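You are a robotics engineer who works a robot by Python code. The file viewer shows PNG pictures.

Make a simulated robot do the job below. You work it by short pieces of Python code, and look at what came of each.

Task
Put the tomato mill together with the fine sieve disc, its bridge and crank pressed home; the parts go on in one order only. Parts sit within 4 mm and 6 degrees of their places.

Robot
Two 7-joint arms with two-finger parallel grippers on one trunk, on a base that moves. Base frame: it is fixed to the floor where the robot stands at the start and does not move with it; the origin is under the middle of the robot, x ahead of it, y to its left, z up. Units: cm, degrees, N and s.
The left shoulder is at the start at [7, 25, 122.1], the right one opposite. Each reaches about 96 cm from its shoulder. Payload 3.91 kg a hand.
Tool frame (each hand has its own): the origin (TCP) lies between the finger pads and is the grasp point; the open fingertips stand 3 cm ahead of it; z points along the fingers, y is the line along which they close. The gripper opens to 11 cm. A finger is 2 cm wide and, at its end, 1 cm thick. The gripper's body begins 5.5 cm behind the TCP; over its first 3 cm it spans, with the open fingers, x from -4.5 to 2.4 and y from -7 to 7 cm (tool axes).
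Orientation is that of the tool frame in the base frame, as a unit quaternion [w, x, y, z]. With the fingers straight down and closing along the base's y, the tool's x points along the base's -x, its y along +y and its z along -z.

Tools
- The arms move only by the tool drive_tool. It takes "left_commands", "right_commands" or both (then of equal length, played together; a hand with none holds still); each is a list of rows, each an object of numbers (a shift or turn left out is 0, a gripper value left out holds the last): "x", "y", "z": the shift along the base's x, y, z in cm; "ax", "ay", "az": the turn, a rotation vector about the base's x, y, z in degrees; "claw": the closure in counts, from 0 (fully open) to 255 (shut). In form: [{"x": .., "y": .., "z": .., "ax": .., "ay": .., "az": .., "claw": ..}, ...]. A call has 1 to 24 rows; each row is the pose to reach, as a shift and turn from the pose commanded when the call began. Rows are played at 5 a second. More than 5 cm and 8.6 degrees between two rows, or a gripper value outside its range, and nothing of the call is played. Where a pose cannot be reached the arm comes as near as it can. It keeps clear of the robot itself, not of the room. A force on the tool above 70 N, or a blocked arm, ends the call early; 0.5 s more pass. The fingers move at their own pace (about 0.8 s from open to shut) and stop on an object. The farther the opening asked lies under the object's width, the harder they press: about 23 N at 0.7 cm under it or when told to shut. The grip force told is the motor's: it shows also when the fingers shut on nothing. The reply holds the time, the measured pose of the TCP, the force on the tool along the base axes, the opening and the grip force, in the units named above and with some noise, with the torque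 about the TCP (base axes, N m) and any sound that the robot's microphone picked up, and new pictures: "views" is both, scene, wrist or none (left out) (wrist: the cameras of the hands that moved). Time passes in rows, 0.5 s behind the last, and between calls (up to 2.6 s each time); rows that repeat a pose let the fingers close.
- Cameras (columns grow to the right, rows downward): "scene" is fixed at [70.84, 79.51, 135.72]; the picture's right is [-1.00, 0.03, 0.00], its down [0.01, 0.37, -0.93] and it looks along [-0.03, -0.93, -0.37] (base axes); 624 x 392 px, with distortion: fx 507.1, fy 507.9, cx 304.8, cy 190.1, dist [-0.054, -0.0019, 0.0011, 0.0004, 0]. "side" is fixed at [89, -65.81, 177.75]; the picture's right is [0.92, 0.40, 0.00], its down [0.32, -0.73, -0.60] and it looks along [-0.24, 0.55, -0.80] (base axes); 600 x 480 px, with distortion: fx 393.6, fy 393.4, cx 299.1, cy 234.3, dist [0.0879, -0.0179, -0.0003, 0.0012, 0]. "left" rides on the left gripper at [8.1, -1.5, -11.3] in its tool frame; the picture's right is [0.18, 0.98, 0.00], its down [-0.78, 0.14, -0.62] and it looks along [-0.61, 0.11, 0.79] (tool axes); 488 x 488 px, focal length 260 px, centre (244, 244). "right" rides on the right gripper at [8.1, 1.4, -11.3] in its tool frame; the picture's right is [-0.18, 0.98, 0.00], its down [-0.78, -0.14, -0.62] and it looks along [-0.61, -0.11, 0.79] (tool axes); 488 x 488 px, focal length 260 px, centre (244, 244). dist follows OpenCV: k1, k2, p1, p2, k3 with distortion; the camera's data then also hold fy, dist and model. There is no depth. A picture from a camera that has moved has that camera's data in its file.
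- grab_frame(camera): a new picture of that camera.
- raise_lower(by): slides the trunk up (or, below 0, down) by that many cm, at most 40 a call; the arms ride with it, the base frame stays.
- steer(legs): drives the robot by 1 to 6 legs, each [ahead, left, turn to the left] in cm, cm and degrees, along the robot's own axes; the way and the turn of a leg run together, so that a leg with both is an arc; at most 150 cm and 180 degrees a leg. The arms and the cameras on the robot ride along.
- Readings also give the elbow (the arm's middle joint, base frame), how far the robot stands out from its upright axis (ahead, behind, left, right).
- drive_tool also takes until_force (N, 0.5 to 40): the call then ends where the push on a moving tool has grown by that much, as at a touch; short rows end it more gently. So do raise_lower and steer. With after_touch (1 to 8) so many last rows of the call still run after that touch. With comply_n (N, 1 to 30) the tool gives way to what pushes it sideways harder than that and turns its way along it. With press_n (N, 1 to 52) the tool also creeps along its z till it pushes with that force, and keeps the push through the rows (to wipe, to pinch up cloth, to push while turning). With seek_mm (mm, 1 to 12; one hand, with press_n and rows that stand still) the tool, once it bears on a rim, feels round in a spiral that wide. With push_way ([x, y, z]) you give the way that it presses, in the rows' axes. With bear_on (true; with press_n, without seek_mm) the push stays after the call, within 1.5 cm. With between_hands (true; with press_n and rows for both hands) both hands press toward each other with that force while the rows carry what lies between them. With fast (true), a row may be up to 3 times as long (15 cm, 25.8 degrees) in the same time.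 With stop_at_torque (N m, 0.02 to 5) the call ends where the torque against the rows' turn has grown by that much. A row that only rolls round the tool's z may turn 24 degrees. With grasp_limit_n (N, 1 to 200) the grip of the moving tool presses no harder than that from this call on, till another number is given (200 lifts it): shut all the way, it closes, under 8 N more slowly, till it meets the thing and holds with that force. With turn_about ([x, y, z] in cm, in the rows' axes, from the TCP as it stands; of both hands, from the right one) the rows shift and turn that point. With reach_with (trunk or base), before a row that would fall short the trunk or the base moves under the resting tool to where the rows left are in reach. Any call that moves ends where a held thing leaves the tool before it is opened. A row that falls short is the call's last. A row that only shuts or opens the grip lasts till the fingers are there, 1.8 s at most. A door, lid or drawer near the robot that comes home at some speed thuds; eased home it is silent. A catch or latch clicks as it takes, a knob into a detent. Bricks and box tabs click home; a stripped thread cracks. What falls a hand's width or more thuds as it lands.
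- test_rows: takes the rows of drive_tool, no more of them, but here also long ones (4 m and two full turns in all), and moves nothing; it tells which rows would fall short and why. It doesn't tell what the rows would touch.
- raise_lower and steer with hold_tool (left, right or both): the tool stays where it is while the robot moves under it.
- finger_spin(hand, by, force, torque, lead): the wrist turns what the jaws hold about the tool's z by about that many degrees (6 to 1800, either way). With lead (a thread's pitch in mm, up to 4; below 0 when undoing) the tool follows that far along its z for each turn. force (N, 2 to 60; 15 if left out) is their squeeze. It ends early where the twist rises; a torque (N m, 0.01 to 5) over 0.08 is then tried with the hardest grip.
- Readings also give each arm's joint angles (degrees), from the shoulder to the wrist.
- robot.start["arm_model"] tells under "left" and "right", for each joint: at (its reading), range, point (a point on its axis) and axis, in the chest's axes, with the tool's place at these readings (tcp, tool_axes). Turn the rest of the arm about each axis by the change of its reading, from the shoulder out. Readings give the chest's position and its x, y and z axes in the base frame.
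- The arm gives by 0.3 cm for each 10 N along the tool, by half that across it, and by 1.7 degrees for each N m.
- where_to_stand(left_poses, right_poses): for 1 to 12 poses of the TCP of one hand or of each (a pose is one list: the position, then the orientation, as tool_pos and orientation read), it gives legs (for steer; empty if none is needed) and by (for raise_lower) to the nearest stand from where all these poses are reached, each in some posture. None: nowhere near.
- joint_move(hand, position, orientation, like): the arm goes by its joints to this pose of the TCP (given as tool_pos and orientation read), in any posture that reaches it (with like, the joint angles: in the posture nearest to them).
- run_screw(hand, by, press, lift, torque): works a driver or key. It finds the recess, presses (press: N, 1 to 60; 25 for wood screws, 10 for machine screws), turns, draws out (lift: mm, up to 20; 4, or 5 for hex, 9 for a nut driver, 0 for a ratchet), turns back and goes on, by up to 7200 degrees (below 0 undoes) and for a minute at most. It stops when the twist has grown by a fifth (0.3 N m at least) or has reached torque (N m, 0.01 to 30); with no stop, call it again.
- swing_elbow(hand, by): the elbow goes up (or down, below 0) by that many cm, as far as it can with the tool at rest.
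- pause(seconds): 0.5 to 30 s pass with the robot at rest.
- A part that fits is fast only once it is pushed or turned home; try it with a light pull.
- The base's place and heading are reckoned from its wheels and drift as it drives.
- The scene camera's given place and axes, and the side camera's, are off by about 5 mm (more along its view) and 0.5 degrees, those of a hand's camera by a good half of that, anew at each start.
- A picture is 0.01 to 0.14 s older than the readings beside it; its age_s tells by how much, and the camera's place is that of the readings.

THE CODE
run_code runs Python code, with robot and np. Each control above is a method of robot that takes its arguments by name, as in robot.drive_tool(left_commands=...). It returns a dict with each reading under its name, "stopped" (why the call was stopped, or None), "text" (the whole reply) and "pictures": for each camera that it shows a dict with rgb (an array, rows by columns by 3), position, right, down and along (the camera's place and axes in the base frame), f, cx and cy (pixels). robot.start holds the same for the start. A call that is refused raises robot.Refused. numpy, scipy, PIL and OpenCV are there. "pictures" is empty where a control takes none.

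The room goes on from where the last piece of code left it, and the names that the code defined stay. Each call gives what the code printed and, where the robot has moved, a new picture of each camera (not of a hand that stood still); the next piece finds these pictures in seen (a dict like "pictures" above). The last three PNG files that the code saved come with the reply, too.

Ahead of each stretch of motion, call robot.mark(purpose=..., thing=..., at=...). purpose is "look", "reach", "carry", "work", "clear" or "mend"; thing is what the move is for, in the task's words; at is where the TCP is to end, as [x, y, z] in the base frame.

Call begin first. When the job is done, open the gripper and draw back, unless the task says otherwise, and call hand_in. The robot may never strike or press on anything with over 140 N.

Request:
begin()

```text
The code runs in /workdir/runs/start0.
clock: 0.0
left_tool_pos: [67.8, 17.12, 121.5]
left_orientation: [-0.001, 0.0, 1.0, 0.0]
left_force: [0.3, -0.6, 0.1]
left_moment: [-0.01, -0.01, -0.01]
left_finger_gap: 11.01
left_finger_force: 0.1
left_joint angles: [98.8, 27.8, -75.5, 75.0, -87.2, 109.8, -131.4]
left_elbow: [42.71, 42.04, 128.01]
right_tool_pos: [48.34, -31.65, 124.33]
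right_orientation: [-0.001, 0.0, 1.0, 0.001]
right_force: [0.2, 0.5, 0.4]
right_moment: [-0.01, -0.01, -0.01]
right_finger_gap: 10.98
right_finger_force: 0.1
right_joint angles: [-20.7, 132.8, 34.1, 111.7, -50.9, 81.3, -140.7]
right_elbow: [18.51, -53.42, 147.87]
trunk travel left (down, up): [-65.6, 28.4]
robot x, y, heading: [-0.18, -0.17, -0.1]
stands out: [73.3, 29.0, 50.1, 62.5]
chest position: [0.41, -0.04, 121.99]
chest axes: [[1.0, 0.0, -0.0038], [0.0, 1.0, 0.0006], [0.0038, -0.0006, 1.0]]
at 0 s; pictures: scene, right, left, side
```

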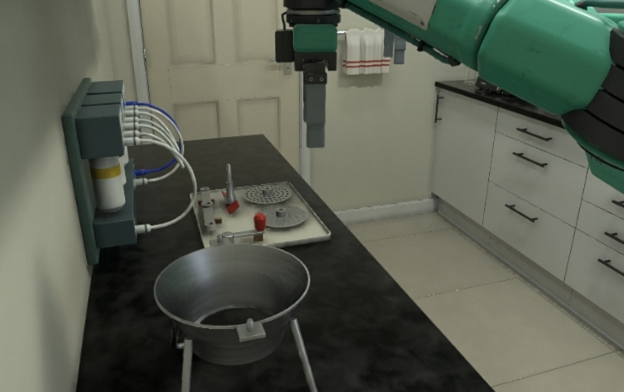

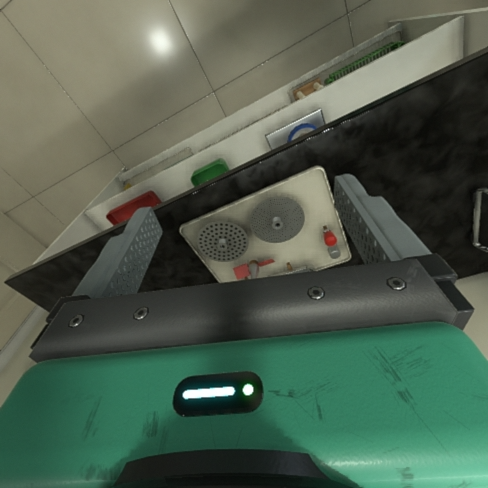

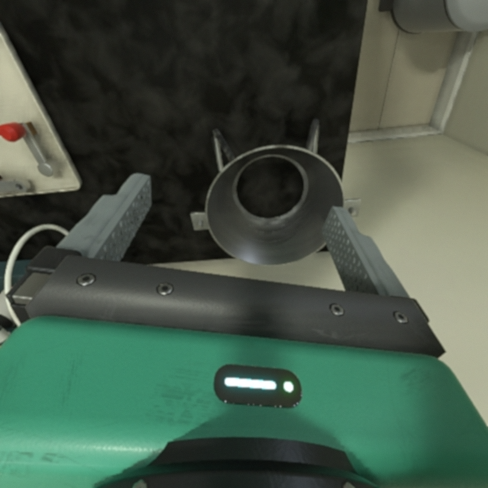

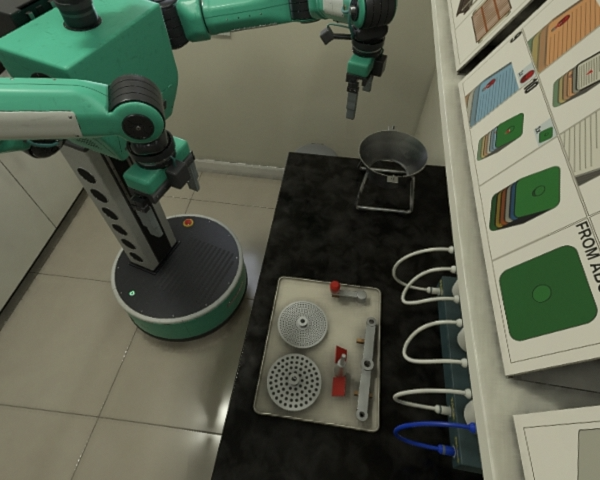

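```python
import numpy as np, cv2
from PIL import Image
print(robot.start.keys())
P=robot.start['pictures']
for k,v in P.items():
    print(k,{a:(b if a!='rgb' else b.shape) for a,b in v.items()})
print(robot.start['arm_model'])
def crop(p,box,s,name):
    im=Image.fromarray(p['rgb'] if isinstance(p,dict) else p).crop(box)
    im=im.resize((int(im.width*s),int(im.height*s)),Image.BICUBIC); im.save(name)
crop(P['side'],(240,260,400,440),6,'a.png')
crop(P['scene'],(140,150,350,392),4.5,'b.png')
crop(P['right'],(170,155,370,295),5,'c.png')
```

```text
dict_keys(['stopped', 'text', 'clock', 'left_tool_pos', 'left_orientation', 'left_force', 'left_moment', 'left_finger_gap', 'left_finger_force', 'left_joint angles', 'left_elbow', 'right_tool_pos', 'right_orientation', 'right_force', 'right_moment', 'right_finger_gap', 'right_finger_force', 'right_joint angles', 'right_elbow', 'trunk travel left (down, up)', 'robot x, y, heading', 'stands out', 'chest position', 'chest axes', 'pictures', 'arm_model'])
scene {'position': array([ 70.84,  79.51, 135.72]), 'right': array([-0.9996,  0.027 ,  0.    ]), 'down': array([ 0.0101,  0.373 , -0.9278]), 'along': array([-0.0251, -0.9274, -0.3731]), 'f': 507.1, 'cx': 304.8, 'cy': 190.1, 'fy': 507.9, 'dist': array([-0.054 , -0.0019,  0.0011,  0.0004,  0.    ]), 'model': 'radial', 'age_s': 0.053, 'rgb': (392, 624, 3)}
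right {'position': array([ 40.18, -30.11, 135.55]), 'right': array([0.1792, 0.9838, 0.    ]), 'down': array([ 0.7757, -0.1413,  0.615 ]), 'along': array([ 0.6051, -0.1102, -0.7885]), 'f': 260.5, 'cx': 244.0, 'cy': 244.0, 'age_s': 0.051, 'rgb': (488, 488, 3)}
left {'position': array([ 59.65,  15.63, 132.89]), 'right': array([-1.781e-01,  9.841e-01,  1.000e-04]), 'down': array([0.7763, 0.1404, 0.6145]), 'along': array([ 0.6047,  0.1095, -0.7889]), 'f': 260.5, 'cx': 244.0, 'cy': 244.0, 'age_s': 0.024, 'rgb': (488, 488, 3)}
side {'position': array([ 89.  , -65.81, 177.75]), 'right': array([0.9151, 0.4032, 0.    ]), 'down': array([ 0.3233, -0.7338, -0.5975]), 'along': array([-0.2409,  0.5467, -0.8019]), 'f': 393.6, 'cx': 299.1, 'cy': 234.3, 'fy': 393.4, 'dist': array([ 0.0879, -0.0179, -0.0003,  0.0012,  0.    ]), 'model': 'radial', 'age_s': 0.043, 'rgb': (480, 600, 3)}
{'left': {'at': [98.79, 27.83, -75.5, 74.98, -87.16, 109.82, -131.36], 'range': [[-66.0, 170.0], [-23.0, 147.0], [-147.0, 147.0], [2.0, 144.0], [-164.0, 164.0], [-115.0, 115.0], [-172.0, 172.0]], 'point': [[6.53, 17.51, 0.05], [6.53, 25.07, 0.04], [17.01, 30.67, 1.7], [42.28, 42.03, 6.21], [51.1, 35.02, 10.38], [66.68, 17.27, 19.03], [66.72, 17.26, 13.53]], 'axis': [[0.0, -1.0, 0.0006], [-0.1567, 0.0006, 0.9877], [-0.8734, -0.4669, -0.1383], [0.2671, -0.222, -0.9377], [-0.6196, 0.7057, -0.3436], [0.7504, 0.661, 0.0045], [-0.0066, 0.0006, 1.0]], 'slides': [False, False, False, False, False, False, False], 'tcp': [66.81, 17.25, 0.03], 'tool_axes': [[-1.0, -0.0002, -0.0066], [-0.0002, 1.0, -0.0006], [0.0066, -0.0006, -1.0]]}, 'right': {'at': [-20.66, 132.76, 34.14, 111.75, -50.92, 81.32, -140.72], 'range': [[-66.0, 170.0], [-23.0, 147.0], [-147.0, 147.0], [2.0, 144.0], [-164.0, 164.0], [-115.0, 115.0], [-172.0, 172.0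]], 'point': [[6.53, -17.37, 0.07], [6.53, -24.93, 0.07], [9.38, -33.74, 7.71], [17.86, -53.52, 25.73], [28.05, -47.19, 25.26], [47.32, -31.44, 21.58], [47.36, -31.45, 16.08]], 'axis': [[0.0, -1.0, 0.0006], [-0.937, 0.0002, 0.3493], [0.2371, -0.7338, 0.6366], [-0.3137, 0.5624, 0.7651], [0.7661, 0.6259, -0.146], [-0.6332, 0.774, -0.0045], [0.0067, -0.0004, -1.0]], 'slides': [False, False, False, False, False, False, False], 'tcp': [47.45, -31.45, 2.58], 'tool_axes': [[-1.0, -0.0002, -0.0067], [-0.0002, 1.0, -0.0004], [0.0067, -0.0004, -1.0]]}}
at 0 s; pictures: a.png, b.png, c.png
```

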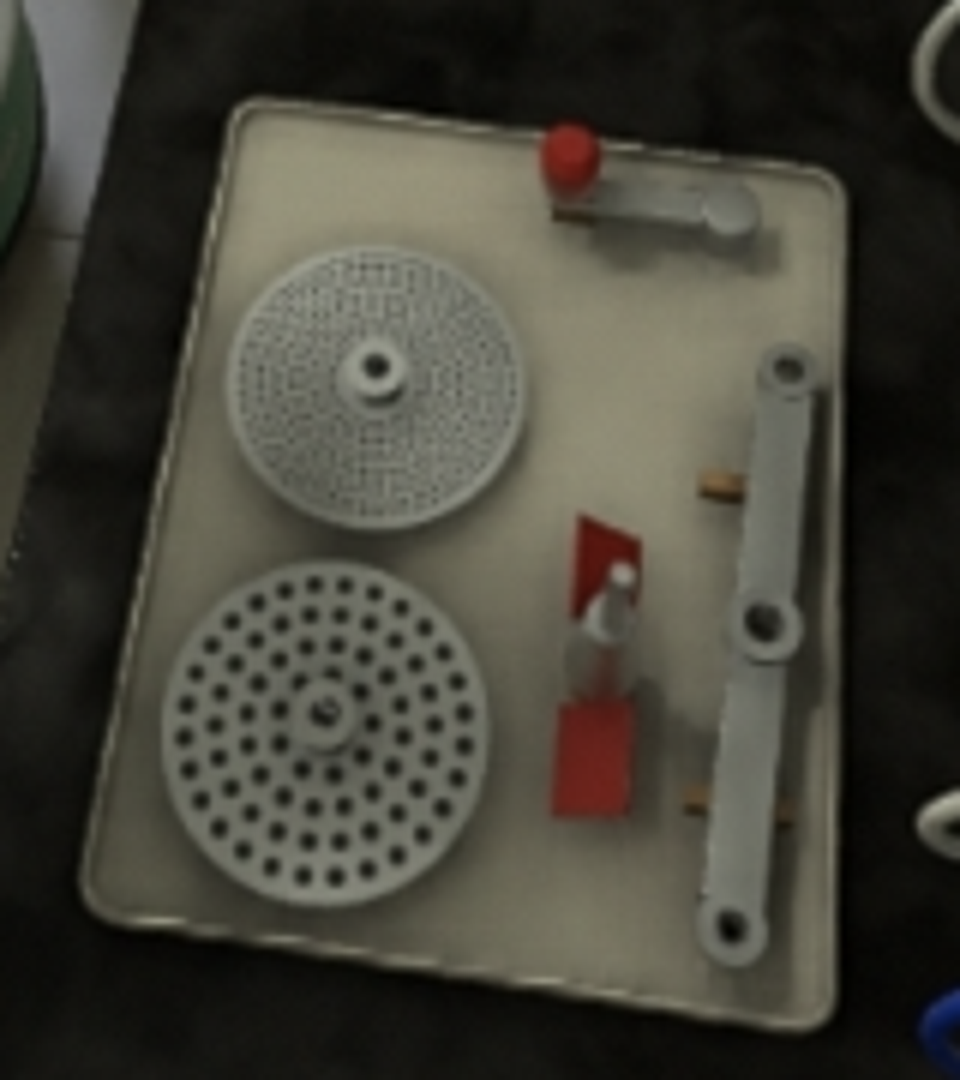

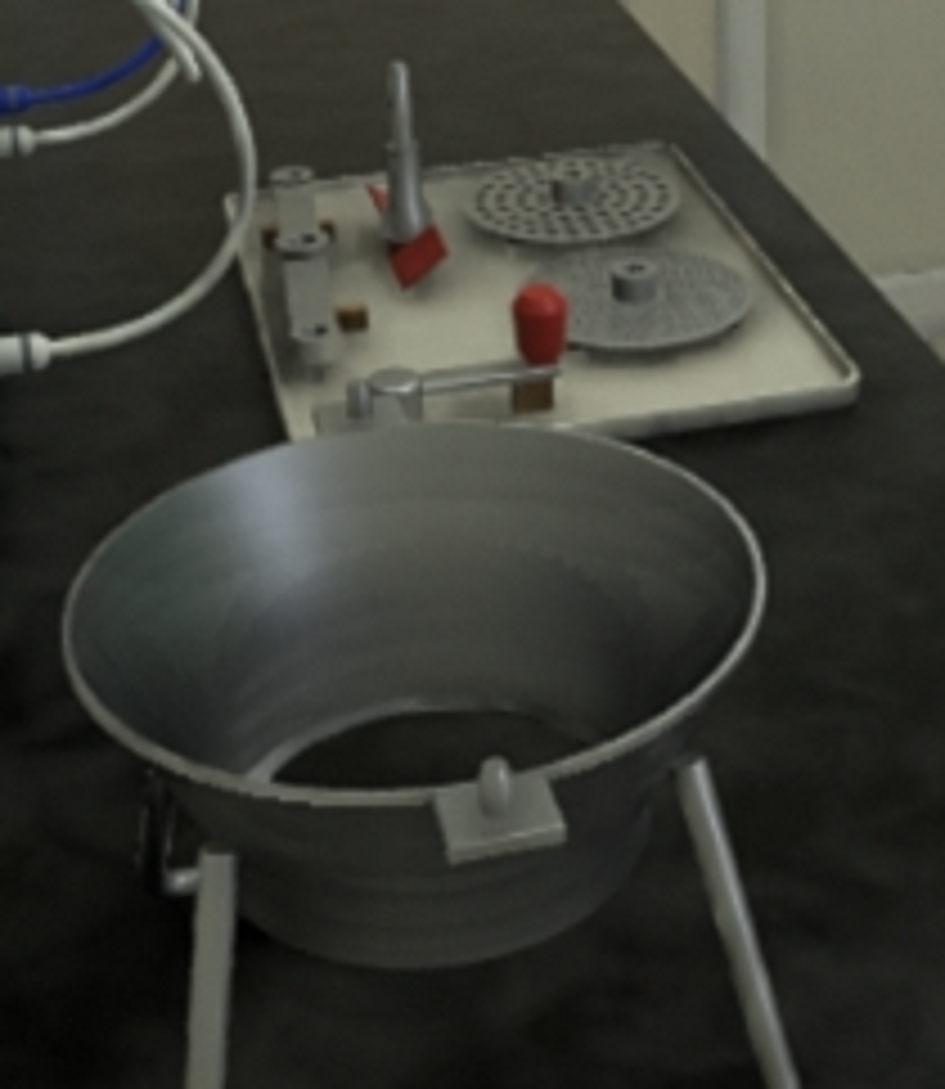

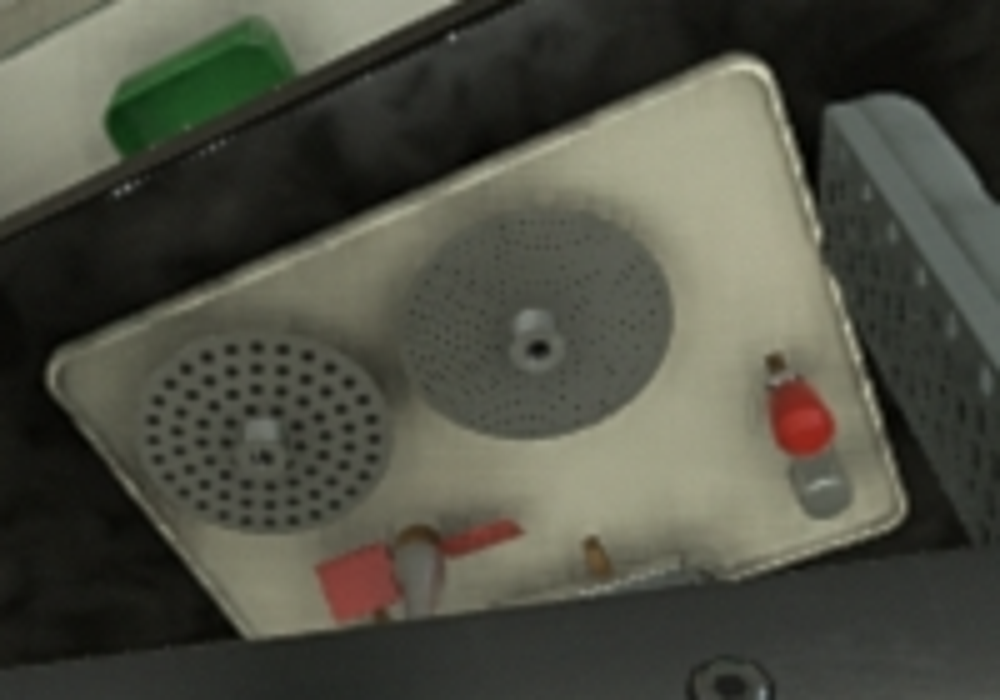

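```python
def avg(cam,n=8):
    acc=None
    for i in range(n):
        r=robot.grab_frame(camera=cam); p=r['pictures'][cam]
        acc=p['rgb'].astype(float) if acc is None else acc+p['rgb']
    p=dict(p); p['rgb']=np.clip(acc/n+.5,0,255).astype(np.uint8); p['flt']=acc/n
    return p
A={c:avg(c,6) for c in ['scene','side','left','right']}
r=robot.grab_frame(camera='side'); print(r['text'])
def crop(p,box,s,name,gain=1.0,gam=1.0,grid=10):
    from PIL import ImageDraw
    a=p['flt'] if 'flt' in p else p['rgb'].astype(float)
    a=np.clip(255*(a*gain/255)**gam,0,255).astype(np.uint8)
    im=Image.fromarray(a).crop(box)
    im=im.resize((int(im.width*s),int(im.height*s)),Image.BICUBIC)
    if grid:
        d=ImageDraw.Draw(im)
        for u in range(-(-box[0]//grid)*grid,box[2],grid):
            X=(u-box[0]+.5)*s; d.line([(X,0),(X,8)],fill=(255,255,0)); d.text((X+2,8),str(u),fill=(255,255,0))
        for v in range(-(-box[1]//grid)*grid,box[3],grid):
            Y=(v-box[1]+.5)*s; d.line([(0,Y),(8,Y)],fill=(255,255,0)); d.text((10,Y-5),str(v),fill=(255,255,0))
    im.save(name)
crop(A['side'],(345,115,440,225),9,'a.png',gam=.7)
crop(A['left'],(180,110,370,280),5.5,'b.png',gam=.7)
crop(A['scene'],(185,155,285,255),10,'c.png',gam=.8)
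```

```text
taken
at 0 s; pictures: a.png, b.png, c.png
```

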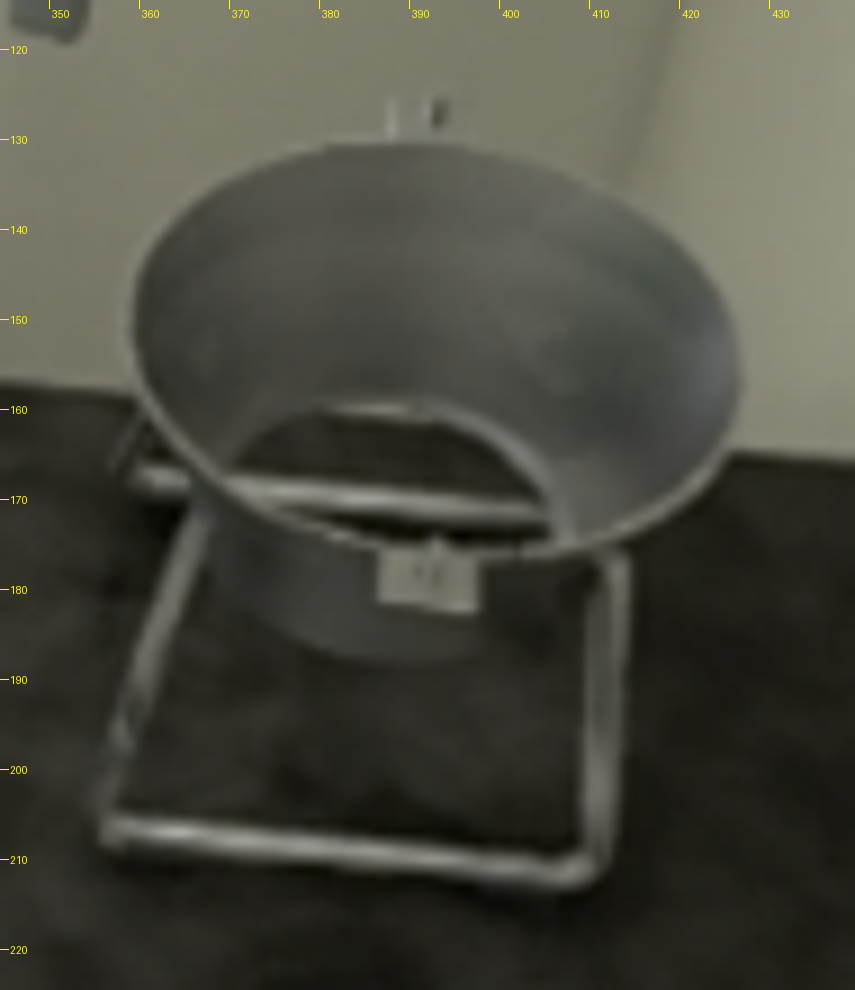

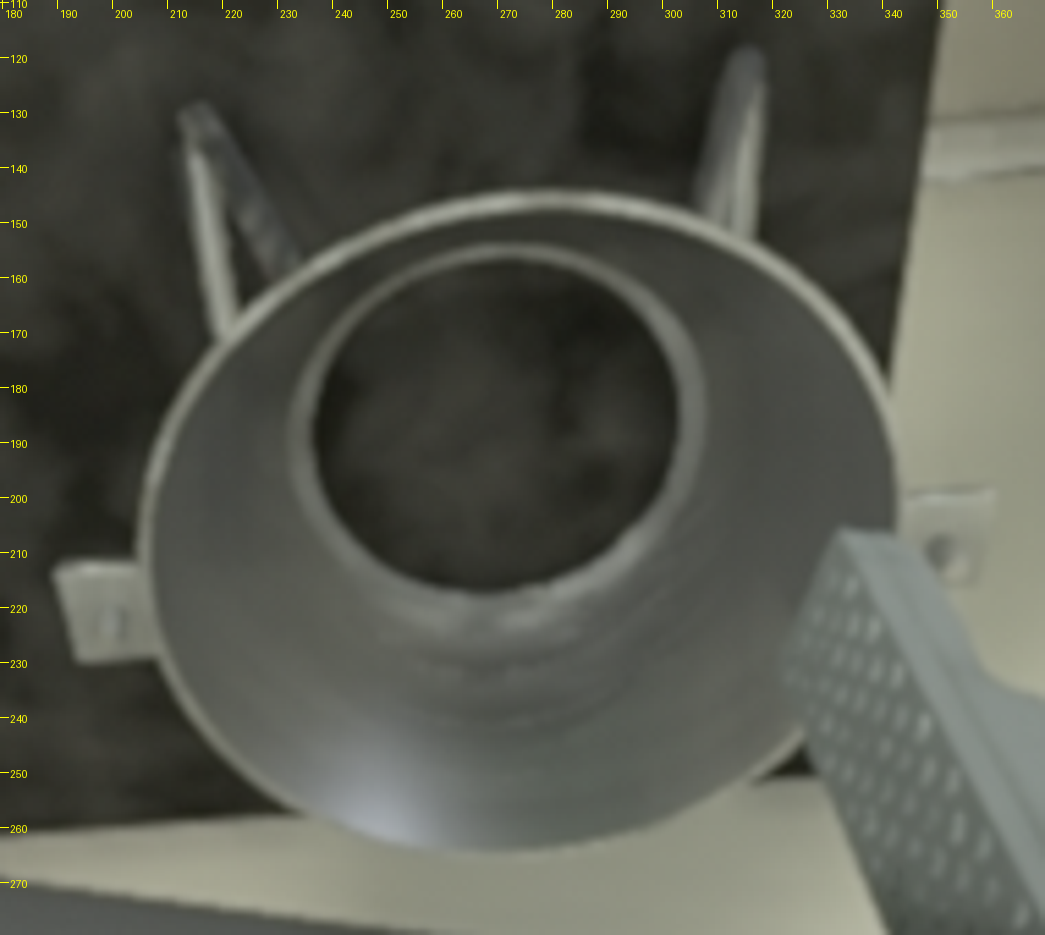

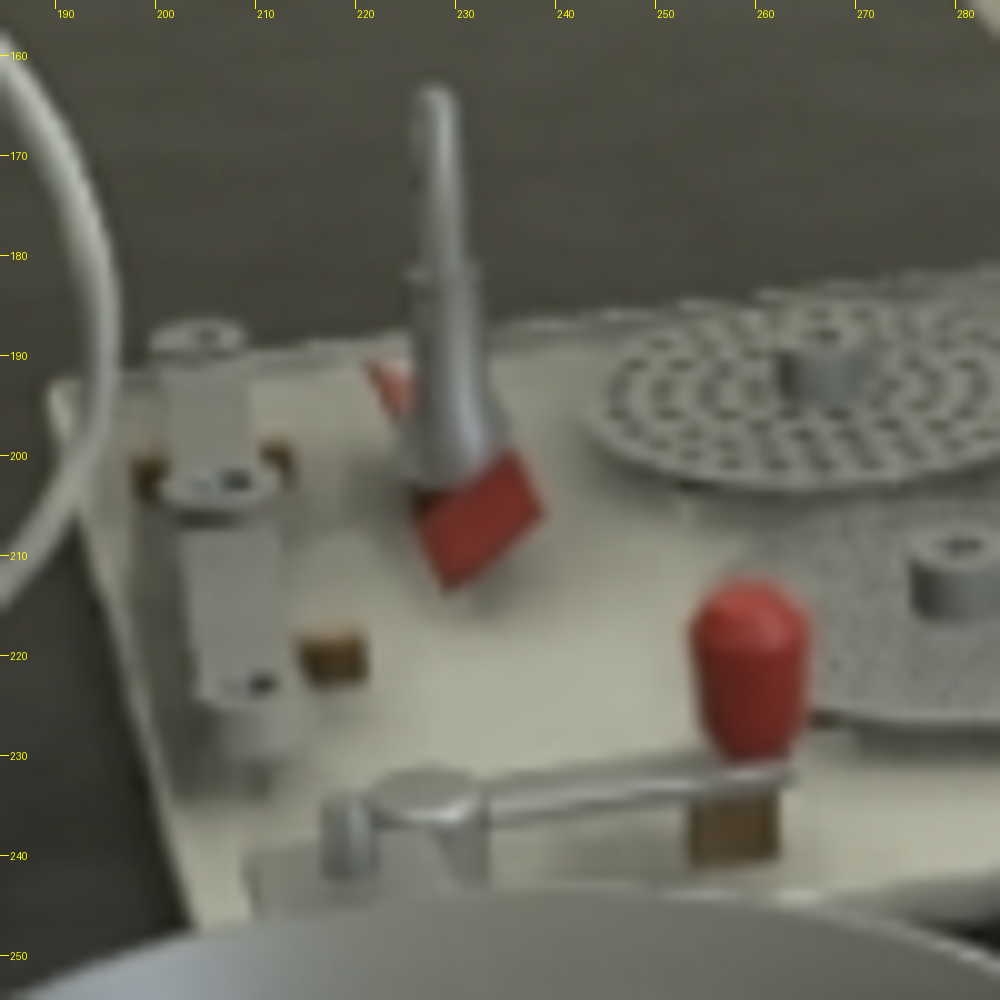

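```python
from scipy.spatial.transform import Rotation as Rot
from scipy.optimize import least_squares
def KD(p):
    K=np.array([[p['f'],0,p['cx']],[0,p.get('fy',p['f']),p['cy']],[0,0,1.]])
    D=np.array(p.get('dist',np.zeros(5)),float)
    return K,D
def RM(p):
    M=np.array([p['right'],p['down'],p['along']],float)
    U,_,Vt=np.linalg.svd(M); return U@Vt
def ray(p,u,v):
    K,D=KD(p); n=cv2.undistortPoints(np.array([[[u,v]]],float),K,D)[0,0]
    d=RM(p).T@np.array([n[0],n[1],1.]); return np.array(p['position'],float),d/np.linalg.norm(d)
def proj(p,X):
    X=np.atleast_2d(np.array(X,float)); K,D=KD(p)
    c=(X-np.array(p['position']))@RM(p).T
    return cv2.projectPoints(c,np.zeros(3),np.zeros(3),K,D)[0][:,0]
def onz(p,u,v,z):
    o,d=ray(p,u,v); return o+d*(z-o[2])/d[2]
def tri(*obs):
    M=np.zeros((3,3));b=np.zeros(3)
    for p,u,v in obs:
        o,d=ray(p,u,v);Q=np.eye(3)-np.outer(d,d);M+=Q;b+=Q@o
    X=np.linalg.solve(M,b)
    return X.round(2),[ (proj(p,X)[0]-[u,v]).round(1).tolist() for p,u,v in obs]
sc,sd,L,R=A['scene'],A['side'],A['left'],A['right']
def f(x,y,box,s): return (box[0]+x/s-.5, box[1]+y/s-.5)
bs=(240,260);br=(170,155)
print('fine hub',tri((sc,280.5,209),(sd,*f(376,366,bs,6)),(R,*f(538,347,br,5))))
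print('coarse hub',tri((sc,267,188),(sd,*f(325,711,bs,6)),(R,*f(262,457,br,5))))
print('knob top',tri((sc,259.5,214),(sd,*f(570,145,bs,6)),(R,*f(805,432,br,5))))
print('crank hub',tri((sc,227,233.7),(sd,*f(729,209,bs,6)),(R,*f(824,497,br,5))))
print('shaft top',tri((sc,228,163.5),(sd,*f(624,574,bs,6))))
print('bridge mid',tri((sc,206.3,202.6),(sd,*f(766,623,bs,6))))
print('bridge +y',tri((sc,209.3,222.8),(sd,*f(788,369,bs,6))))
print('bridge -y',tri((sc,204.3,188.2),(sd,*f(732,928,bs,6))))
print('pin -y',tri((sc,219,234.5),(sd,393,174.8),(L,199.3,224)))
print('pin +y',tri((sc,249.5,319),(sd,393,125.5),(L,352.3,212)))
print('tray c',tri((sc,330,232.5),(sd,*f(240,104,bs,6)),(R,*f(760,60,br,5))))
crop(sd,(320,272,390,432),6.5,'a.png',gam=.8)
crop(sc,(145,225,320,375),6,'b.png',gam=.8)
crop(L,(0,90,100,210),8,'c.png',gam=.8)
```

```text
fine hub (array([ 73.25, -28.4 ,  87.53]), [[1.4, 0.4], [-0.3, 1.2], [1.2, 1.5]])
coarse hub (array([ 76.96, -41.72,  87.61]), [[1.2, 0.1], [-0.4, 1.6], [1.6, 1.0]])
knob top (array([ 77.37, -17.64,  91.13]), [[1.8, 0.9], [-0.3, 1.2], [1.3, 2.0]])
crank hub (array([ 84.23, -15.75,  87.63]), [[1.6, 0.5], [0.2, 1.0], [1.0, 1.2]])
shaft top (array([ 85.87, -35.38,  96.54]), [[0.8, -0.0], [0.9, 0.3]])
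bridge mid (array([ 91.05, -31.73,  88.02]), [[1.0, 0.0], [1.0, 0.3]])
bridge +y (array([ 88.81, -21.4 ,  87.63]), [[1.2, -0.0], [1.1, 0.2]])
bridge -y (array([ 93.16, -42.16,  87.58]), [[1.0, 0.0], [1.3, 0.4]])
pin -y (array([ 81.23,  13.35, 102.34]), [[2.1, -0.3], [-0.8, 1.2], [1.7, 3.4]])
pin +y (array([ 75.47,  33.62, 102.17]), [[1.4, 0.6], [-0.5, 0.4], [0.1, 2.3]])
tray c (array([ 62.38, -18.63,  86.14]), [[1.6, 0.7], [-0.3, 0.4], [0.3, 2.2]])
at 0 s; pictures: a.png, b.png, c.png
```

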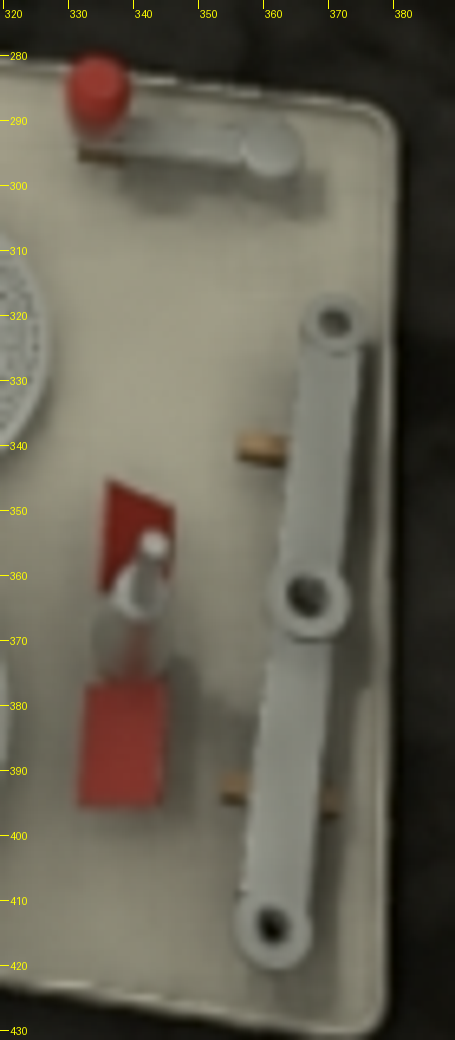

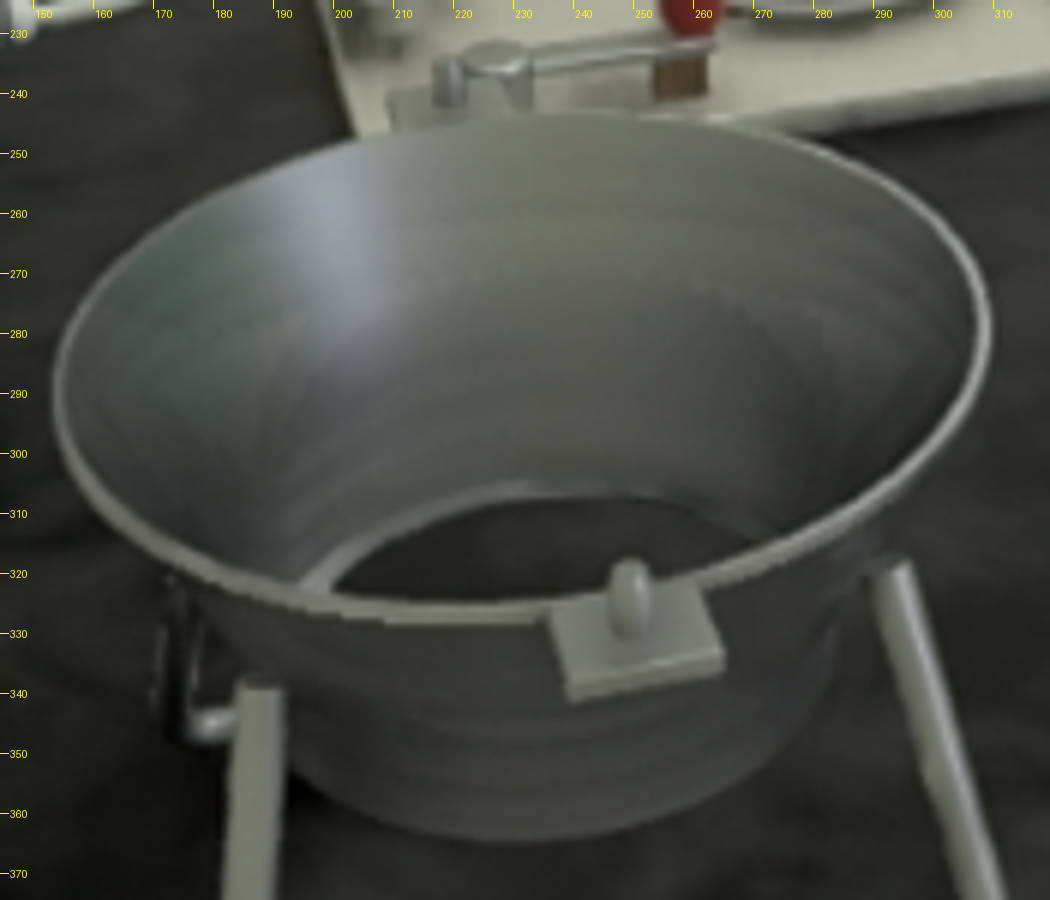

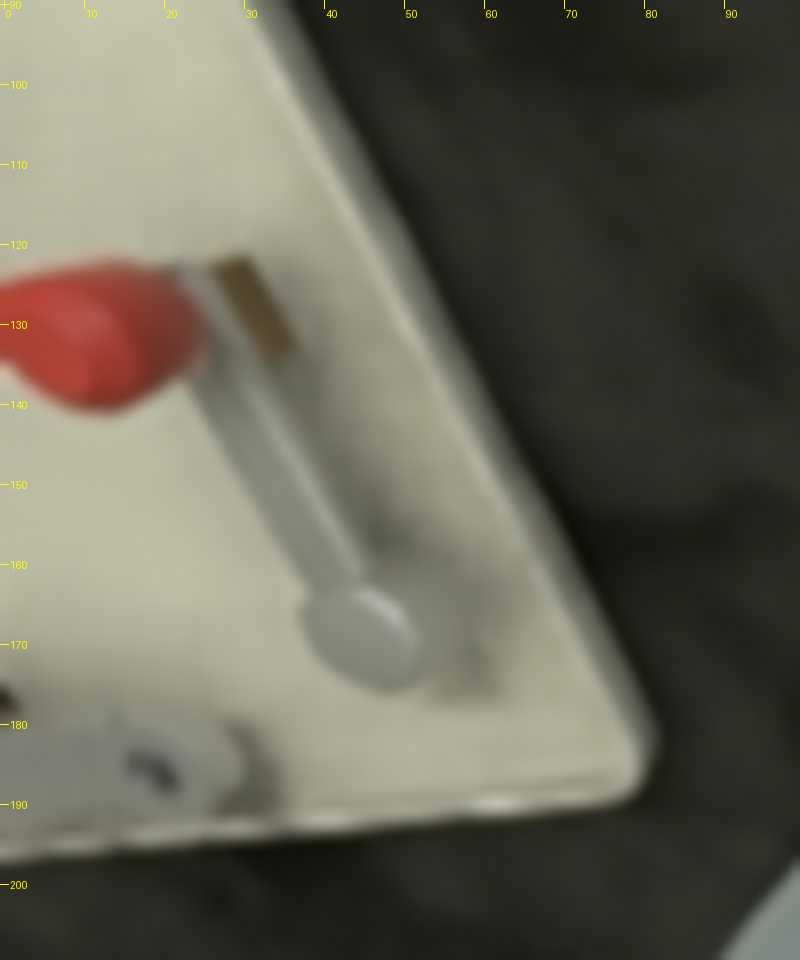

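```python
print('counter corner', tri((sd,289,153),(sc,492,392)))
for z in (84.8,):
    for uv in [(289,153),(250,320),(212,478),(446,166),(455,260)]: print('side',uv,onz(sd,*uv,z).round(1))
    for uv in [(263,135),(492,390),(77,390),(93,270)]: print('scene',uv,onz(sc,*uv,z).round(1))
    for uv in [(367,0),(342,180),(180,261),(320,251)]: print('left',uv,onz(L,*uv,z).round(1))
for uv in [(200,175),(283,183)]: print('wall base',onz(sd,*uv,0).round(1))
for uv in [(350,133),(440,127)]: print('wall base L',onz(L,*uv,0).round(1))
for z in (20,25,30):
  print(z,[onz(sd,*uv,z).round(1).tolist() for uv in [(244,265),(111,280),(180,321),(190,214)]])
# circle fits
def circ(c,r,n=200):
    t=np.linspace(0,2*np.pi,n); return np.c_[c[0]+r*np.cos(t),c[1]+r*np.sin(t),np.full(n,c[2])]
def fitcirc(obs,x0):
    def res(x):
        out=[]
        for p,pts in obs:
            q=proj(p,circ(x[:3],x[3],1500))
            for uv in pts:
                d=np.linalg.norm(q-uv,axis=1); i=min(d.argmin(),len(q)-2); t=q[i+1]-q[i]; t/=np.linalg.norm(t)
                e=np.array(uv)-q[i]; out.append(t[0]*e[1]-t[1]*e[0])
        return np.array(out)
    s=least_squares(res,x0,diff_step=1e-4); return s.x.round(2),s.fun.round(1)
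bl=(180,110)
rimL=[f(x,y,bl,5.5) for x,y in [(145,550),(240,328),(400,225),(550,199),(740,240),(870,390),(200,705),(500,850)]]
rimSc=[f(x,y,(145,225),6) for x,y in [(58,390),(985,330),(450,609),(540,116),(200,203),(800,543),(200,567),(830,160)]]
rimSd=[f(x,y,(345,115),9) for x,y in [(132,320),(740,370),(400,143),(540,552),(260,505),(680,497)]]
print(fitcirc([(L,rimL),(sc,rimSc),(sd,rimSd)],[78.3,23.5,101,9.2]))
seatL=[f(x,y,bl,5.5) for x,y in [(313,430),(510,258),(679,420),(490,592),(370,305),(630,303),(620,540),(365,545)]]
seatSc=[f(x,y,(145,225),6) for x,y in [(335,590),(400,540),(480,510),(580,497),(700,505)]]
seatSd=[f(x,y,(345,115),9) for x,y in [(330,412),(420,420),(500,455),(552,530),(260,435)]]
print(fitcirc([(L,seatL),(sc,seatSc),(sd,seatSd)],[78.3,23.5,93,5.2]))
dSd=[f(x,y,bs,6) for x,y in [(226,385),(376,245),(527,385),(376,530)]]
dR=[f(x,y,br,5) for x,y in [(400,330),(540,208),(674,315),(530,438)]]
dSc=[f(x,y,(140,150),4.5) for x,y in [(751,297),(630,345),(630,248)]]
print(fitcirc([(R,dR),(sc,dSc),(sd,dSd)],[73.3,-28.5,86,6]))
```

```text
counter corner (array([44.05, 27.75, 85.32]), [[0.2, 0.2], [0.7, -0.3]])
side (289, 153) [43.7 28.3 84.8]
side (250, 320) [ 60.6 -32.1  84.8]
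side (212, 478) [ 69.5 -64.2  84.8]
side (446, 166) [94.3 43.2 84.8]
side (455, 260) [104.2   6.8  84.8]
scene (263, 135) [  81.4 -101.9   84.8]
scene (492, 390) [43.7 26.9 84.8]
scene (77, 390) [100.7  25.5  84.8]
scene (93, 270) [109.9  -6.5  84.8]
left (367, 0) [52.4 31.2 84.8]
left (342, 180) [77.4 38.4 84.8]
left (180, 261) [104.5   7.7  84.8]
left (320, 251) [95.4 40.6 84.8]
wall base [-40.3  72.8   0. ]
wall base [10.4 87.8  0. ]
wall base L [85.1 72.6  0. ]
wall base L [ 74.9 113.8   0. ]
20 [[25.1, 14.7, 20.0], [-25.9, -16.2, 20.0], [13.8, -20.8, 20.0], [-15.2, 31.0, 20.0]]
25 [[27.1, 12.2, 25.0], [-22.3, -17.8, 25.0], [16.2, -22.2, 25.0], [-11.9, 27.9, 25.0]]
30 [[29.2, 9.6, 30.0], [-18.6, -19.3, 30.0], [18.5, -23.7, 30.0], [-8.6, 24.8, 30.0]]
(array([ 78.37,  23.43, 100.92,   9.75]), array([ 0.2,  1. ,  1.3,  1.2,  1.7, -1.2, -1.8, -2. ,  1.8, -1.6, -0.8,
        0.1,  1.5, -0.9,  1.1, -0.7, -2.2, -0. ,  0.7, -1.5, -2. , -0.7]))
(array([78.17, 23.37, 92.9 ,  5.6 ]), array([-0.1, -0.2, -0.6, -0.9,  0.8, -0.2, -1. , -1. ,  1.1,  0.3, -0.4,
       -0.9,  0.3,  0.7,  0.8,  1.3,  1.5,  0.3]))
(array([ 73.21, -28.41,  86.09,   6.12]), array([ 1.1,  1.3, -0.7, -1. , -2. , -0.4,  0.1, -0.2,  1.3,  0.9, -0.6]))
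at 0 s; pictures: none, as the robot has not moved
```

```python
th=np.radians(15.8); N=np.array([np.cos(th),np.sin(th),0]); T=np.array([-np.sin(th),np.cos(th),0]); Z=np.array([0,0,1.])
def nt(X): X=np.array(X); return np.array([X@N,X@T,X[2]]).round(1)
def w(n,t,z): return n*N+t*T+z*Z
crop(sd,(370,230,500,480),4,'a.png',gam=.8,grid=20)
crop(sc,(55,70,215,270),5,'b.png',gam=.8,grid=20)
crop(sc,(260,0,380,160),6,'c.png',gam=.8,grid=20)
def Q(yaw):
    r=Rot.from_euler('z',yaw,degrees=True)*Rot.from_quat([0,1,0,0]); q=r.as_quat(); return [float(q[3]),*map(float,q[:3])]
poses=[[73.2,-28.4,89.5]+Q(16),[78.3,23.4,96]+Q(16),[85.9,-35.4,94]+Q(16),[91,-31.7,90]+Q(102),[78.3,23.4,104]+Q(106),[78.3,23.4,116]+Q(16),[84.2,-15.7,89]+Q(16)]
print(robot.where_to_stand(right_poses=poses))
```

```text
{'stopped': None, 'text': 'legs: [[15.0, 0.0, 0.0], [0.0, 0.0, 30.0]]\nby: 0.0', 'legs': [[15.0, 0.0, 0.0], [0.0, 0.0, 30.0]], 'by': 0.0, 'pictures': {}}
at 0 s; pictures: scene, side, a.png, b.png, c.png
```

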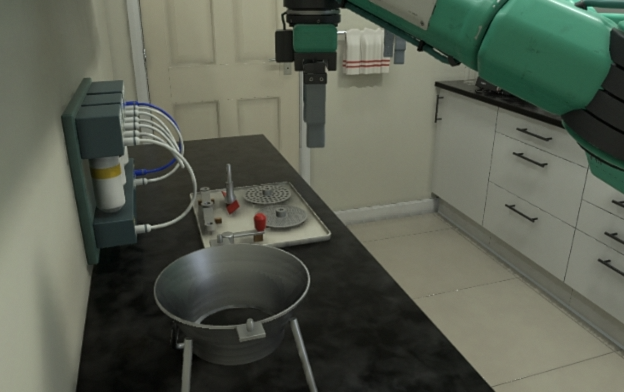

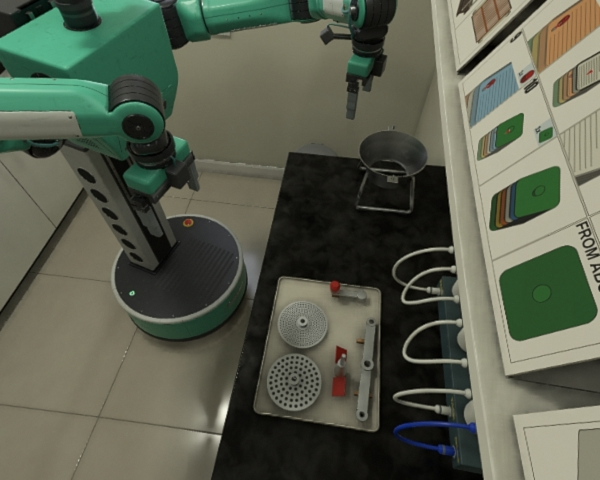

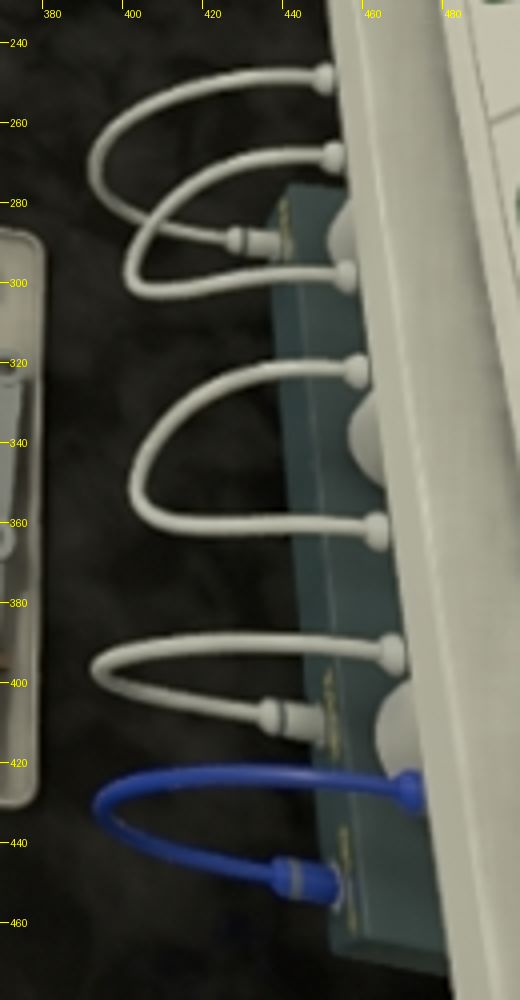

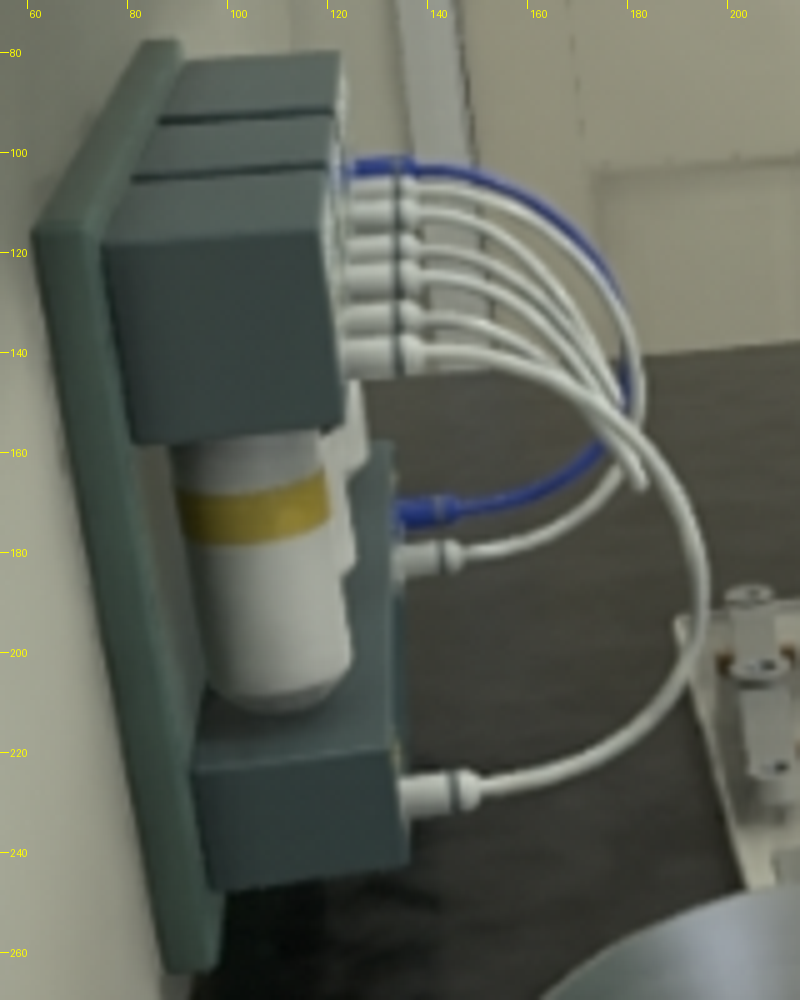

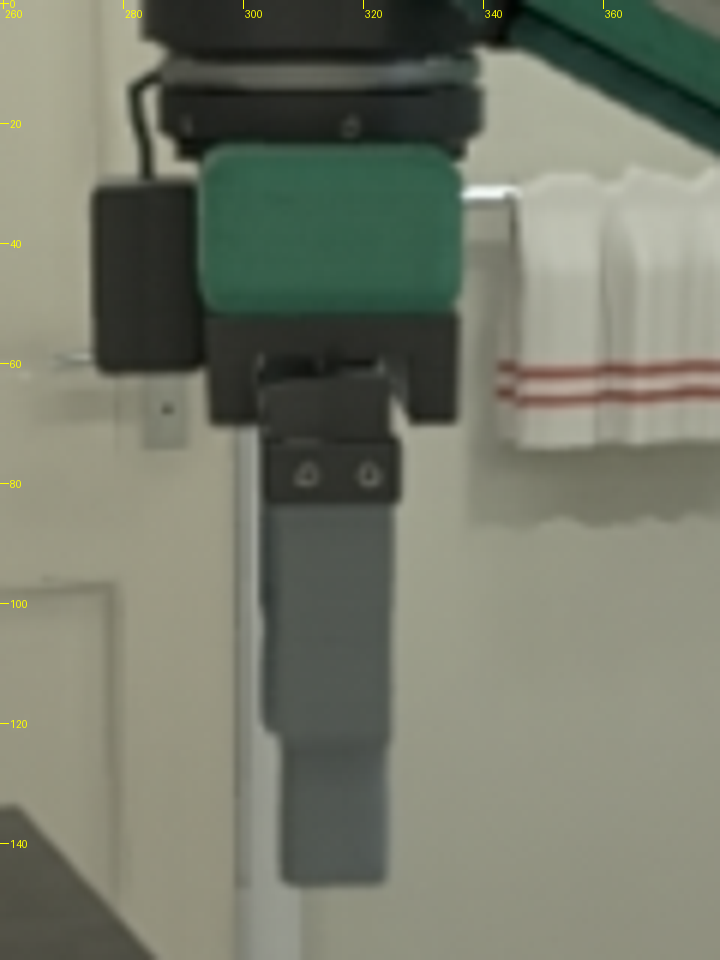

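```python
for nm,a,b in [('t1 top',(137.5,140.3),(450,248.5)),('t1 bot',(149.5,227),(428,289)),('t2',(137,133),(452,268.5)),('t3',(137,125),(455.5,298)),('t4',(137,119),(458,322)),('t5',(137,112),(463,362)),('t6 bot',(146,180.5),(436,408)),('blue top',(136.5,102.5),(470,426)),('blue bot',(145,171),(439,448)),('t1 apex',(195.3,188),(393,271)),('t6 apex',(182,147),(393.5,397)),('mid apex',(176,148),(403,352))]:
    X,e=tri((sc,*a),(sd,*b)); print(nm,X,nt(X),e)
AM=robot.start['arm_model']
def fk(hand,q):
    m=AM[hand]; pts=[np.array(p,float) for p in m['point']]; ax=[np.array(a,float) for a in m['axis']]
    Rm=np.eye(3); t=np.zeros(3); el=None
    for i in range(7):
        if i==3: el=Rm@pts[3]+t
        r=Rot.from_rotvec(ax[i]/np.linalg.norm(ax[i])*np.radians(q[i]-m['at'][i])).as_matrix()
        t=t+Rm@(pts[i]-r@pts[i]); Rm=Rm@r
    return Rm@np.array(m['tcp'])+t, Rm@np.array(m['tool_axes']).T, el
def RQ(q): return Rot.from_quat([q[1],q[2],q[3],q[0]])
def ik(hand,pos,quat,base,q0,zc=122):
    Rb=Rot.from_euler('z',base[2],degrees=True).as_matrix(); p=Rb.T@(np.array(pos)-[base[0],base[1],zc])-[0.6,0,0]; Rt=Rb.T@RQ(quat).as_matrix()
    rg=np.array(AM[hand]['range'])
    def res(q):
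        a,b,_=fk(hand,q); return np.r_[a-p,30*Rot.from_matrix(b@Rt.T).as_rotvec(),0.003*(q-q0)]
    s=least_squares(res,np.clip(q0,rg[:,0]+1.1,rg[:,1]-1.1),bounds=(rg[:,0]+1,rg[:,1]-1))
    return s.x,np.linalg.norm(s.fun[:6]),Rb@fk(hand,s.x)[2]+[base[0],base[1],zc]
seq=[([73.2,-28.4,89.5],16),([78.3,23.4,108],16),([78.3,23.4,96],16),([85.9,-35.4,94],16),([78.3,23.4,114],16),([91,-31.7,100],60),([91,-31.7,90],102),([78.3,23.4,104],106),([84.2,-15.7,89],16),([91,-31.7,90],-78),([78.3,23.4,104],-74)]
for base in [(15,0,30),(15,3,20),(16,3,16)]:
    q=np.array(AM['right']['at']); print(base,nt([base[0],base[1],0]))
    for p,y in seq:
        q,e,el=ik('right',p,Q(y),base,q); print(p,y,q.round(0),round(e,2),el.round(0))
```

```text
t1 top [ 98.83 -10.13 109.76] [ 92.3 -36.7 109.8] [[1.1, 0.2], [1.0, -0.0]]
t1 bot [ 98.72 -10.05  92.26] [ 92.3 -36.5  92.3] [[0.4, 0.0], [0.3, 0.0]]
t2 [100.19 -14.88 109.82] [ 92.4 -41.6 109.8] [[1.4, 0.3], [1.5, 0.0]]
t3 [102.   -21.2  109.76] [ 92.4 -48.2 109.8] [[1.2, 0.3], [1.4, 0.0]]
t4 [103.29 -25.96 109.83] [ 92.3 -53.1 109.8] [[1.3, 0.3], [1.7, 0.1]]
t5 [105.3  -32.94 109.73] [ 92.4 -60.4 109.7] [[1.1, 0.3], [1.6, 0.1]]
t6 bot [106.09 -36.05  92.13] [ 92.3 -63.6  92.1] [[1.0, 0.2], [1.3, 0.2]]
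blue top [107.95 -42.51 109.83] [ 92.3 -70.3 109.8] [[1.7, 0.4], [2.9, 0.4]]
blue bot [108.02 -42.78  92.16] [ 92.3 -70.6  92.2] [[1.3, 0.2], [1.9, 0.4]]
t1 apex [ 89.67 -13.12  99.13] [ 82.7 -37.   99.1] [[0.6, 0.0], [0.6, 0.1]]
t6 apex [ 97.3  -39.92  99.32] [ 82.8 -64.9  99.3] [[1.6, 0.1], [2.1, 0.5]]
mid apex [ 96.73 -31.79 101.56] [ 84.4 -56.9 101.6] [[2.3, 0.2], [2.8, 0.5]]
(15, 0, 30) [14.4 -4.1  0. ]
[73.2, -28.4, 89.5] 16 [ -20.  117.  -26.  118.  -84.   37. -142.] 0.0 [ 58. -46. 138.]
[78.3, 23.4, 108] 16 [ -65.  146.   63.   95.  -70.   70. -112.] 7.04 [ 71. -21. 136.]
[78.3, 23.4, 96] 16 [ -65.  146.   50.  100.  -73.   53. -111.] 10.51 [ 71. -21. 135.]
[85.9, -35.4, 94] 16 [ -65.   88.   52.   93.  -92.   78. -165.] 0.0 [ 53. -53. 121.]
[78.3, 23.4, 114] 16 [ -65.  146.   70.   92.  -70.   78. -112.] 6.31 [ 71. -21. 136.]
[91, -31.7, 100] 60 [ -27.  124.  -12.  107.  -90.   42. -171.] 12.25 [ 60. -42. 141.]
[91, -31.7, 90] 102 [ -58.  146.  -28.   83. -163.  -35. -129.] 1.01 [ 69. -24. 138.]
[78.3, 23.4, 104] 106 [ -52.  146.   21.  112. -163.   -3. -111.] 24.15 [ 68. -23. 141.]
[84.2, -15.7, 89] 16 [ -59.  119.   24.  100.  -79.   51. -139.] 0.0 [ 66. -39. 131.]
[91, -31.7, 90] -78 [-50. 112.  11.  83. -66.  53. -75.] 0.0 [ 63. -44. 131.]
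[78.3, 23.4, 104] -74 [-65. 146.  59.  97. -71.  64. -22.] 7.91 [ 71. -21. 136.]
(15, 3, 20) [15.3 -1.2  0. ]
[73.2, -28.4, 89.5] 16 [ -42.  108.   10.  112.  -89.   54. -146.] 0.0 [ 52. -50. 130.]
[78.3, 23.4, 108] 16 [ -65.  146.   66.  100.  -72.   65. -116.] 13.09 [ 66. -27. 136.]
[78.3, 23.4, 96] 16 [ -65.  146.   54.  105.  -75.   51. -115.] 16.31 [ 66. -27. 136.]
[85.9, -35.4, 94] 16 [ -64.  106.   42.   86.  -81.   68. -168.] 0.0 [ 54. -50. 126.]
[78.3, 23.4, 114] 16 [ -65.  146.   73.   98.  -70.   72. -116.] 12.4 [ 66. -27. 136.]
[91, -31.7, 100] 60 [ -42.  129.    6.  102.  -90.   42. -171.] 13.42 [ 58. -41. 140.]
[91, -31.7, 90] 102 [ -63.  146.  -17.   75. -163.  -38. -133.] 5.68 [ 66. -29. 136.]
[78.3, 23.4, 104] 106 [ -65.  146.   61.  115.  -94.   56. -171.] 18.12 [ 66. -27. 136.]
[84.2, -15.7, 89] 16 [ -65.  134.   27.   93.  -69.   47. -147.] 0.0 [ 64. -36. 133.]
[91, -31.7, 90] -78 [-62. 130.  15.  75. -49.  49. -86.] 0.0 [ 63. -39. 132.]
[78.3, 23.4, 104] -74 [-65. 146.  62. 102. -72.  60. -26.] 13.9 [ 66. -27. 136.]
(16, 3, 16) [16.2 -1.5  0. ]
[73.2, -28.4, 89.5] 16 [ -50.  116.   15.  112.  -86.   50. -145.] 0.0 [ 53. -49. 132.]
[78.3, 23.4, 108] 16 [ -65.  146.   68.  104.  -72.   63. -116.] 16.26 [ 65. -31. 136.]
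[78.3, 23.4, 96] 16 [ -65.  146.   56.  108.  -76.   50. -115.] 19.37 [ 65. -31. 136.]
[85.9, -35.4, 94] 16 [ -65.  113.   41.   86.  -77.   66. -168.] 0.0 [ 54. -50. 128.]
[78.3, 23.4, 114] 16 [ -65.  146.   74.  101.  -71.   69. -116.] 15.57 [ 65. -31. 136.]
[91, -31.7, 100] 60 [ -47.  131.   15.  101.  -90.   45. -171.] 13.31 [ 57. -42. 139.]
[91, -31.7, 90] 102 [ -63.  146.  -12.   77. -163.  -35. -136.] 7.99 [ 64. -33. 136.]
[78.3, 23.4, 104] 106 [ -65.  146.   63.  117.  -95.   54. -171.] 20.71 [ 65. -31. 136.]
[84.2, -15.7, 89] 16 [ -65.  142.   25.   92.  -63.   44. -149.] 0.0 [ 64. -34. 134.]
[91, -31.7, 90] -78 [-64. 139.  11.  74. -40.  45. -90.] 0.0 [ 63. -36. 134.]
[78.3, 23.4, 104] -74 [-65. 146.  64. 105. -73.  58. -26.] 17.04 [ 65. -31. 136.]
at 0 s; pictures: none, as the robot has not moved
```

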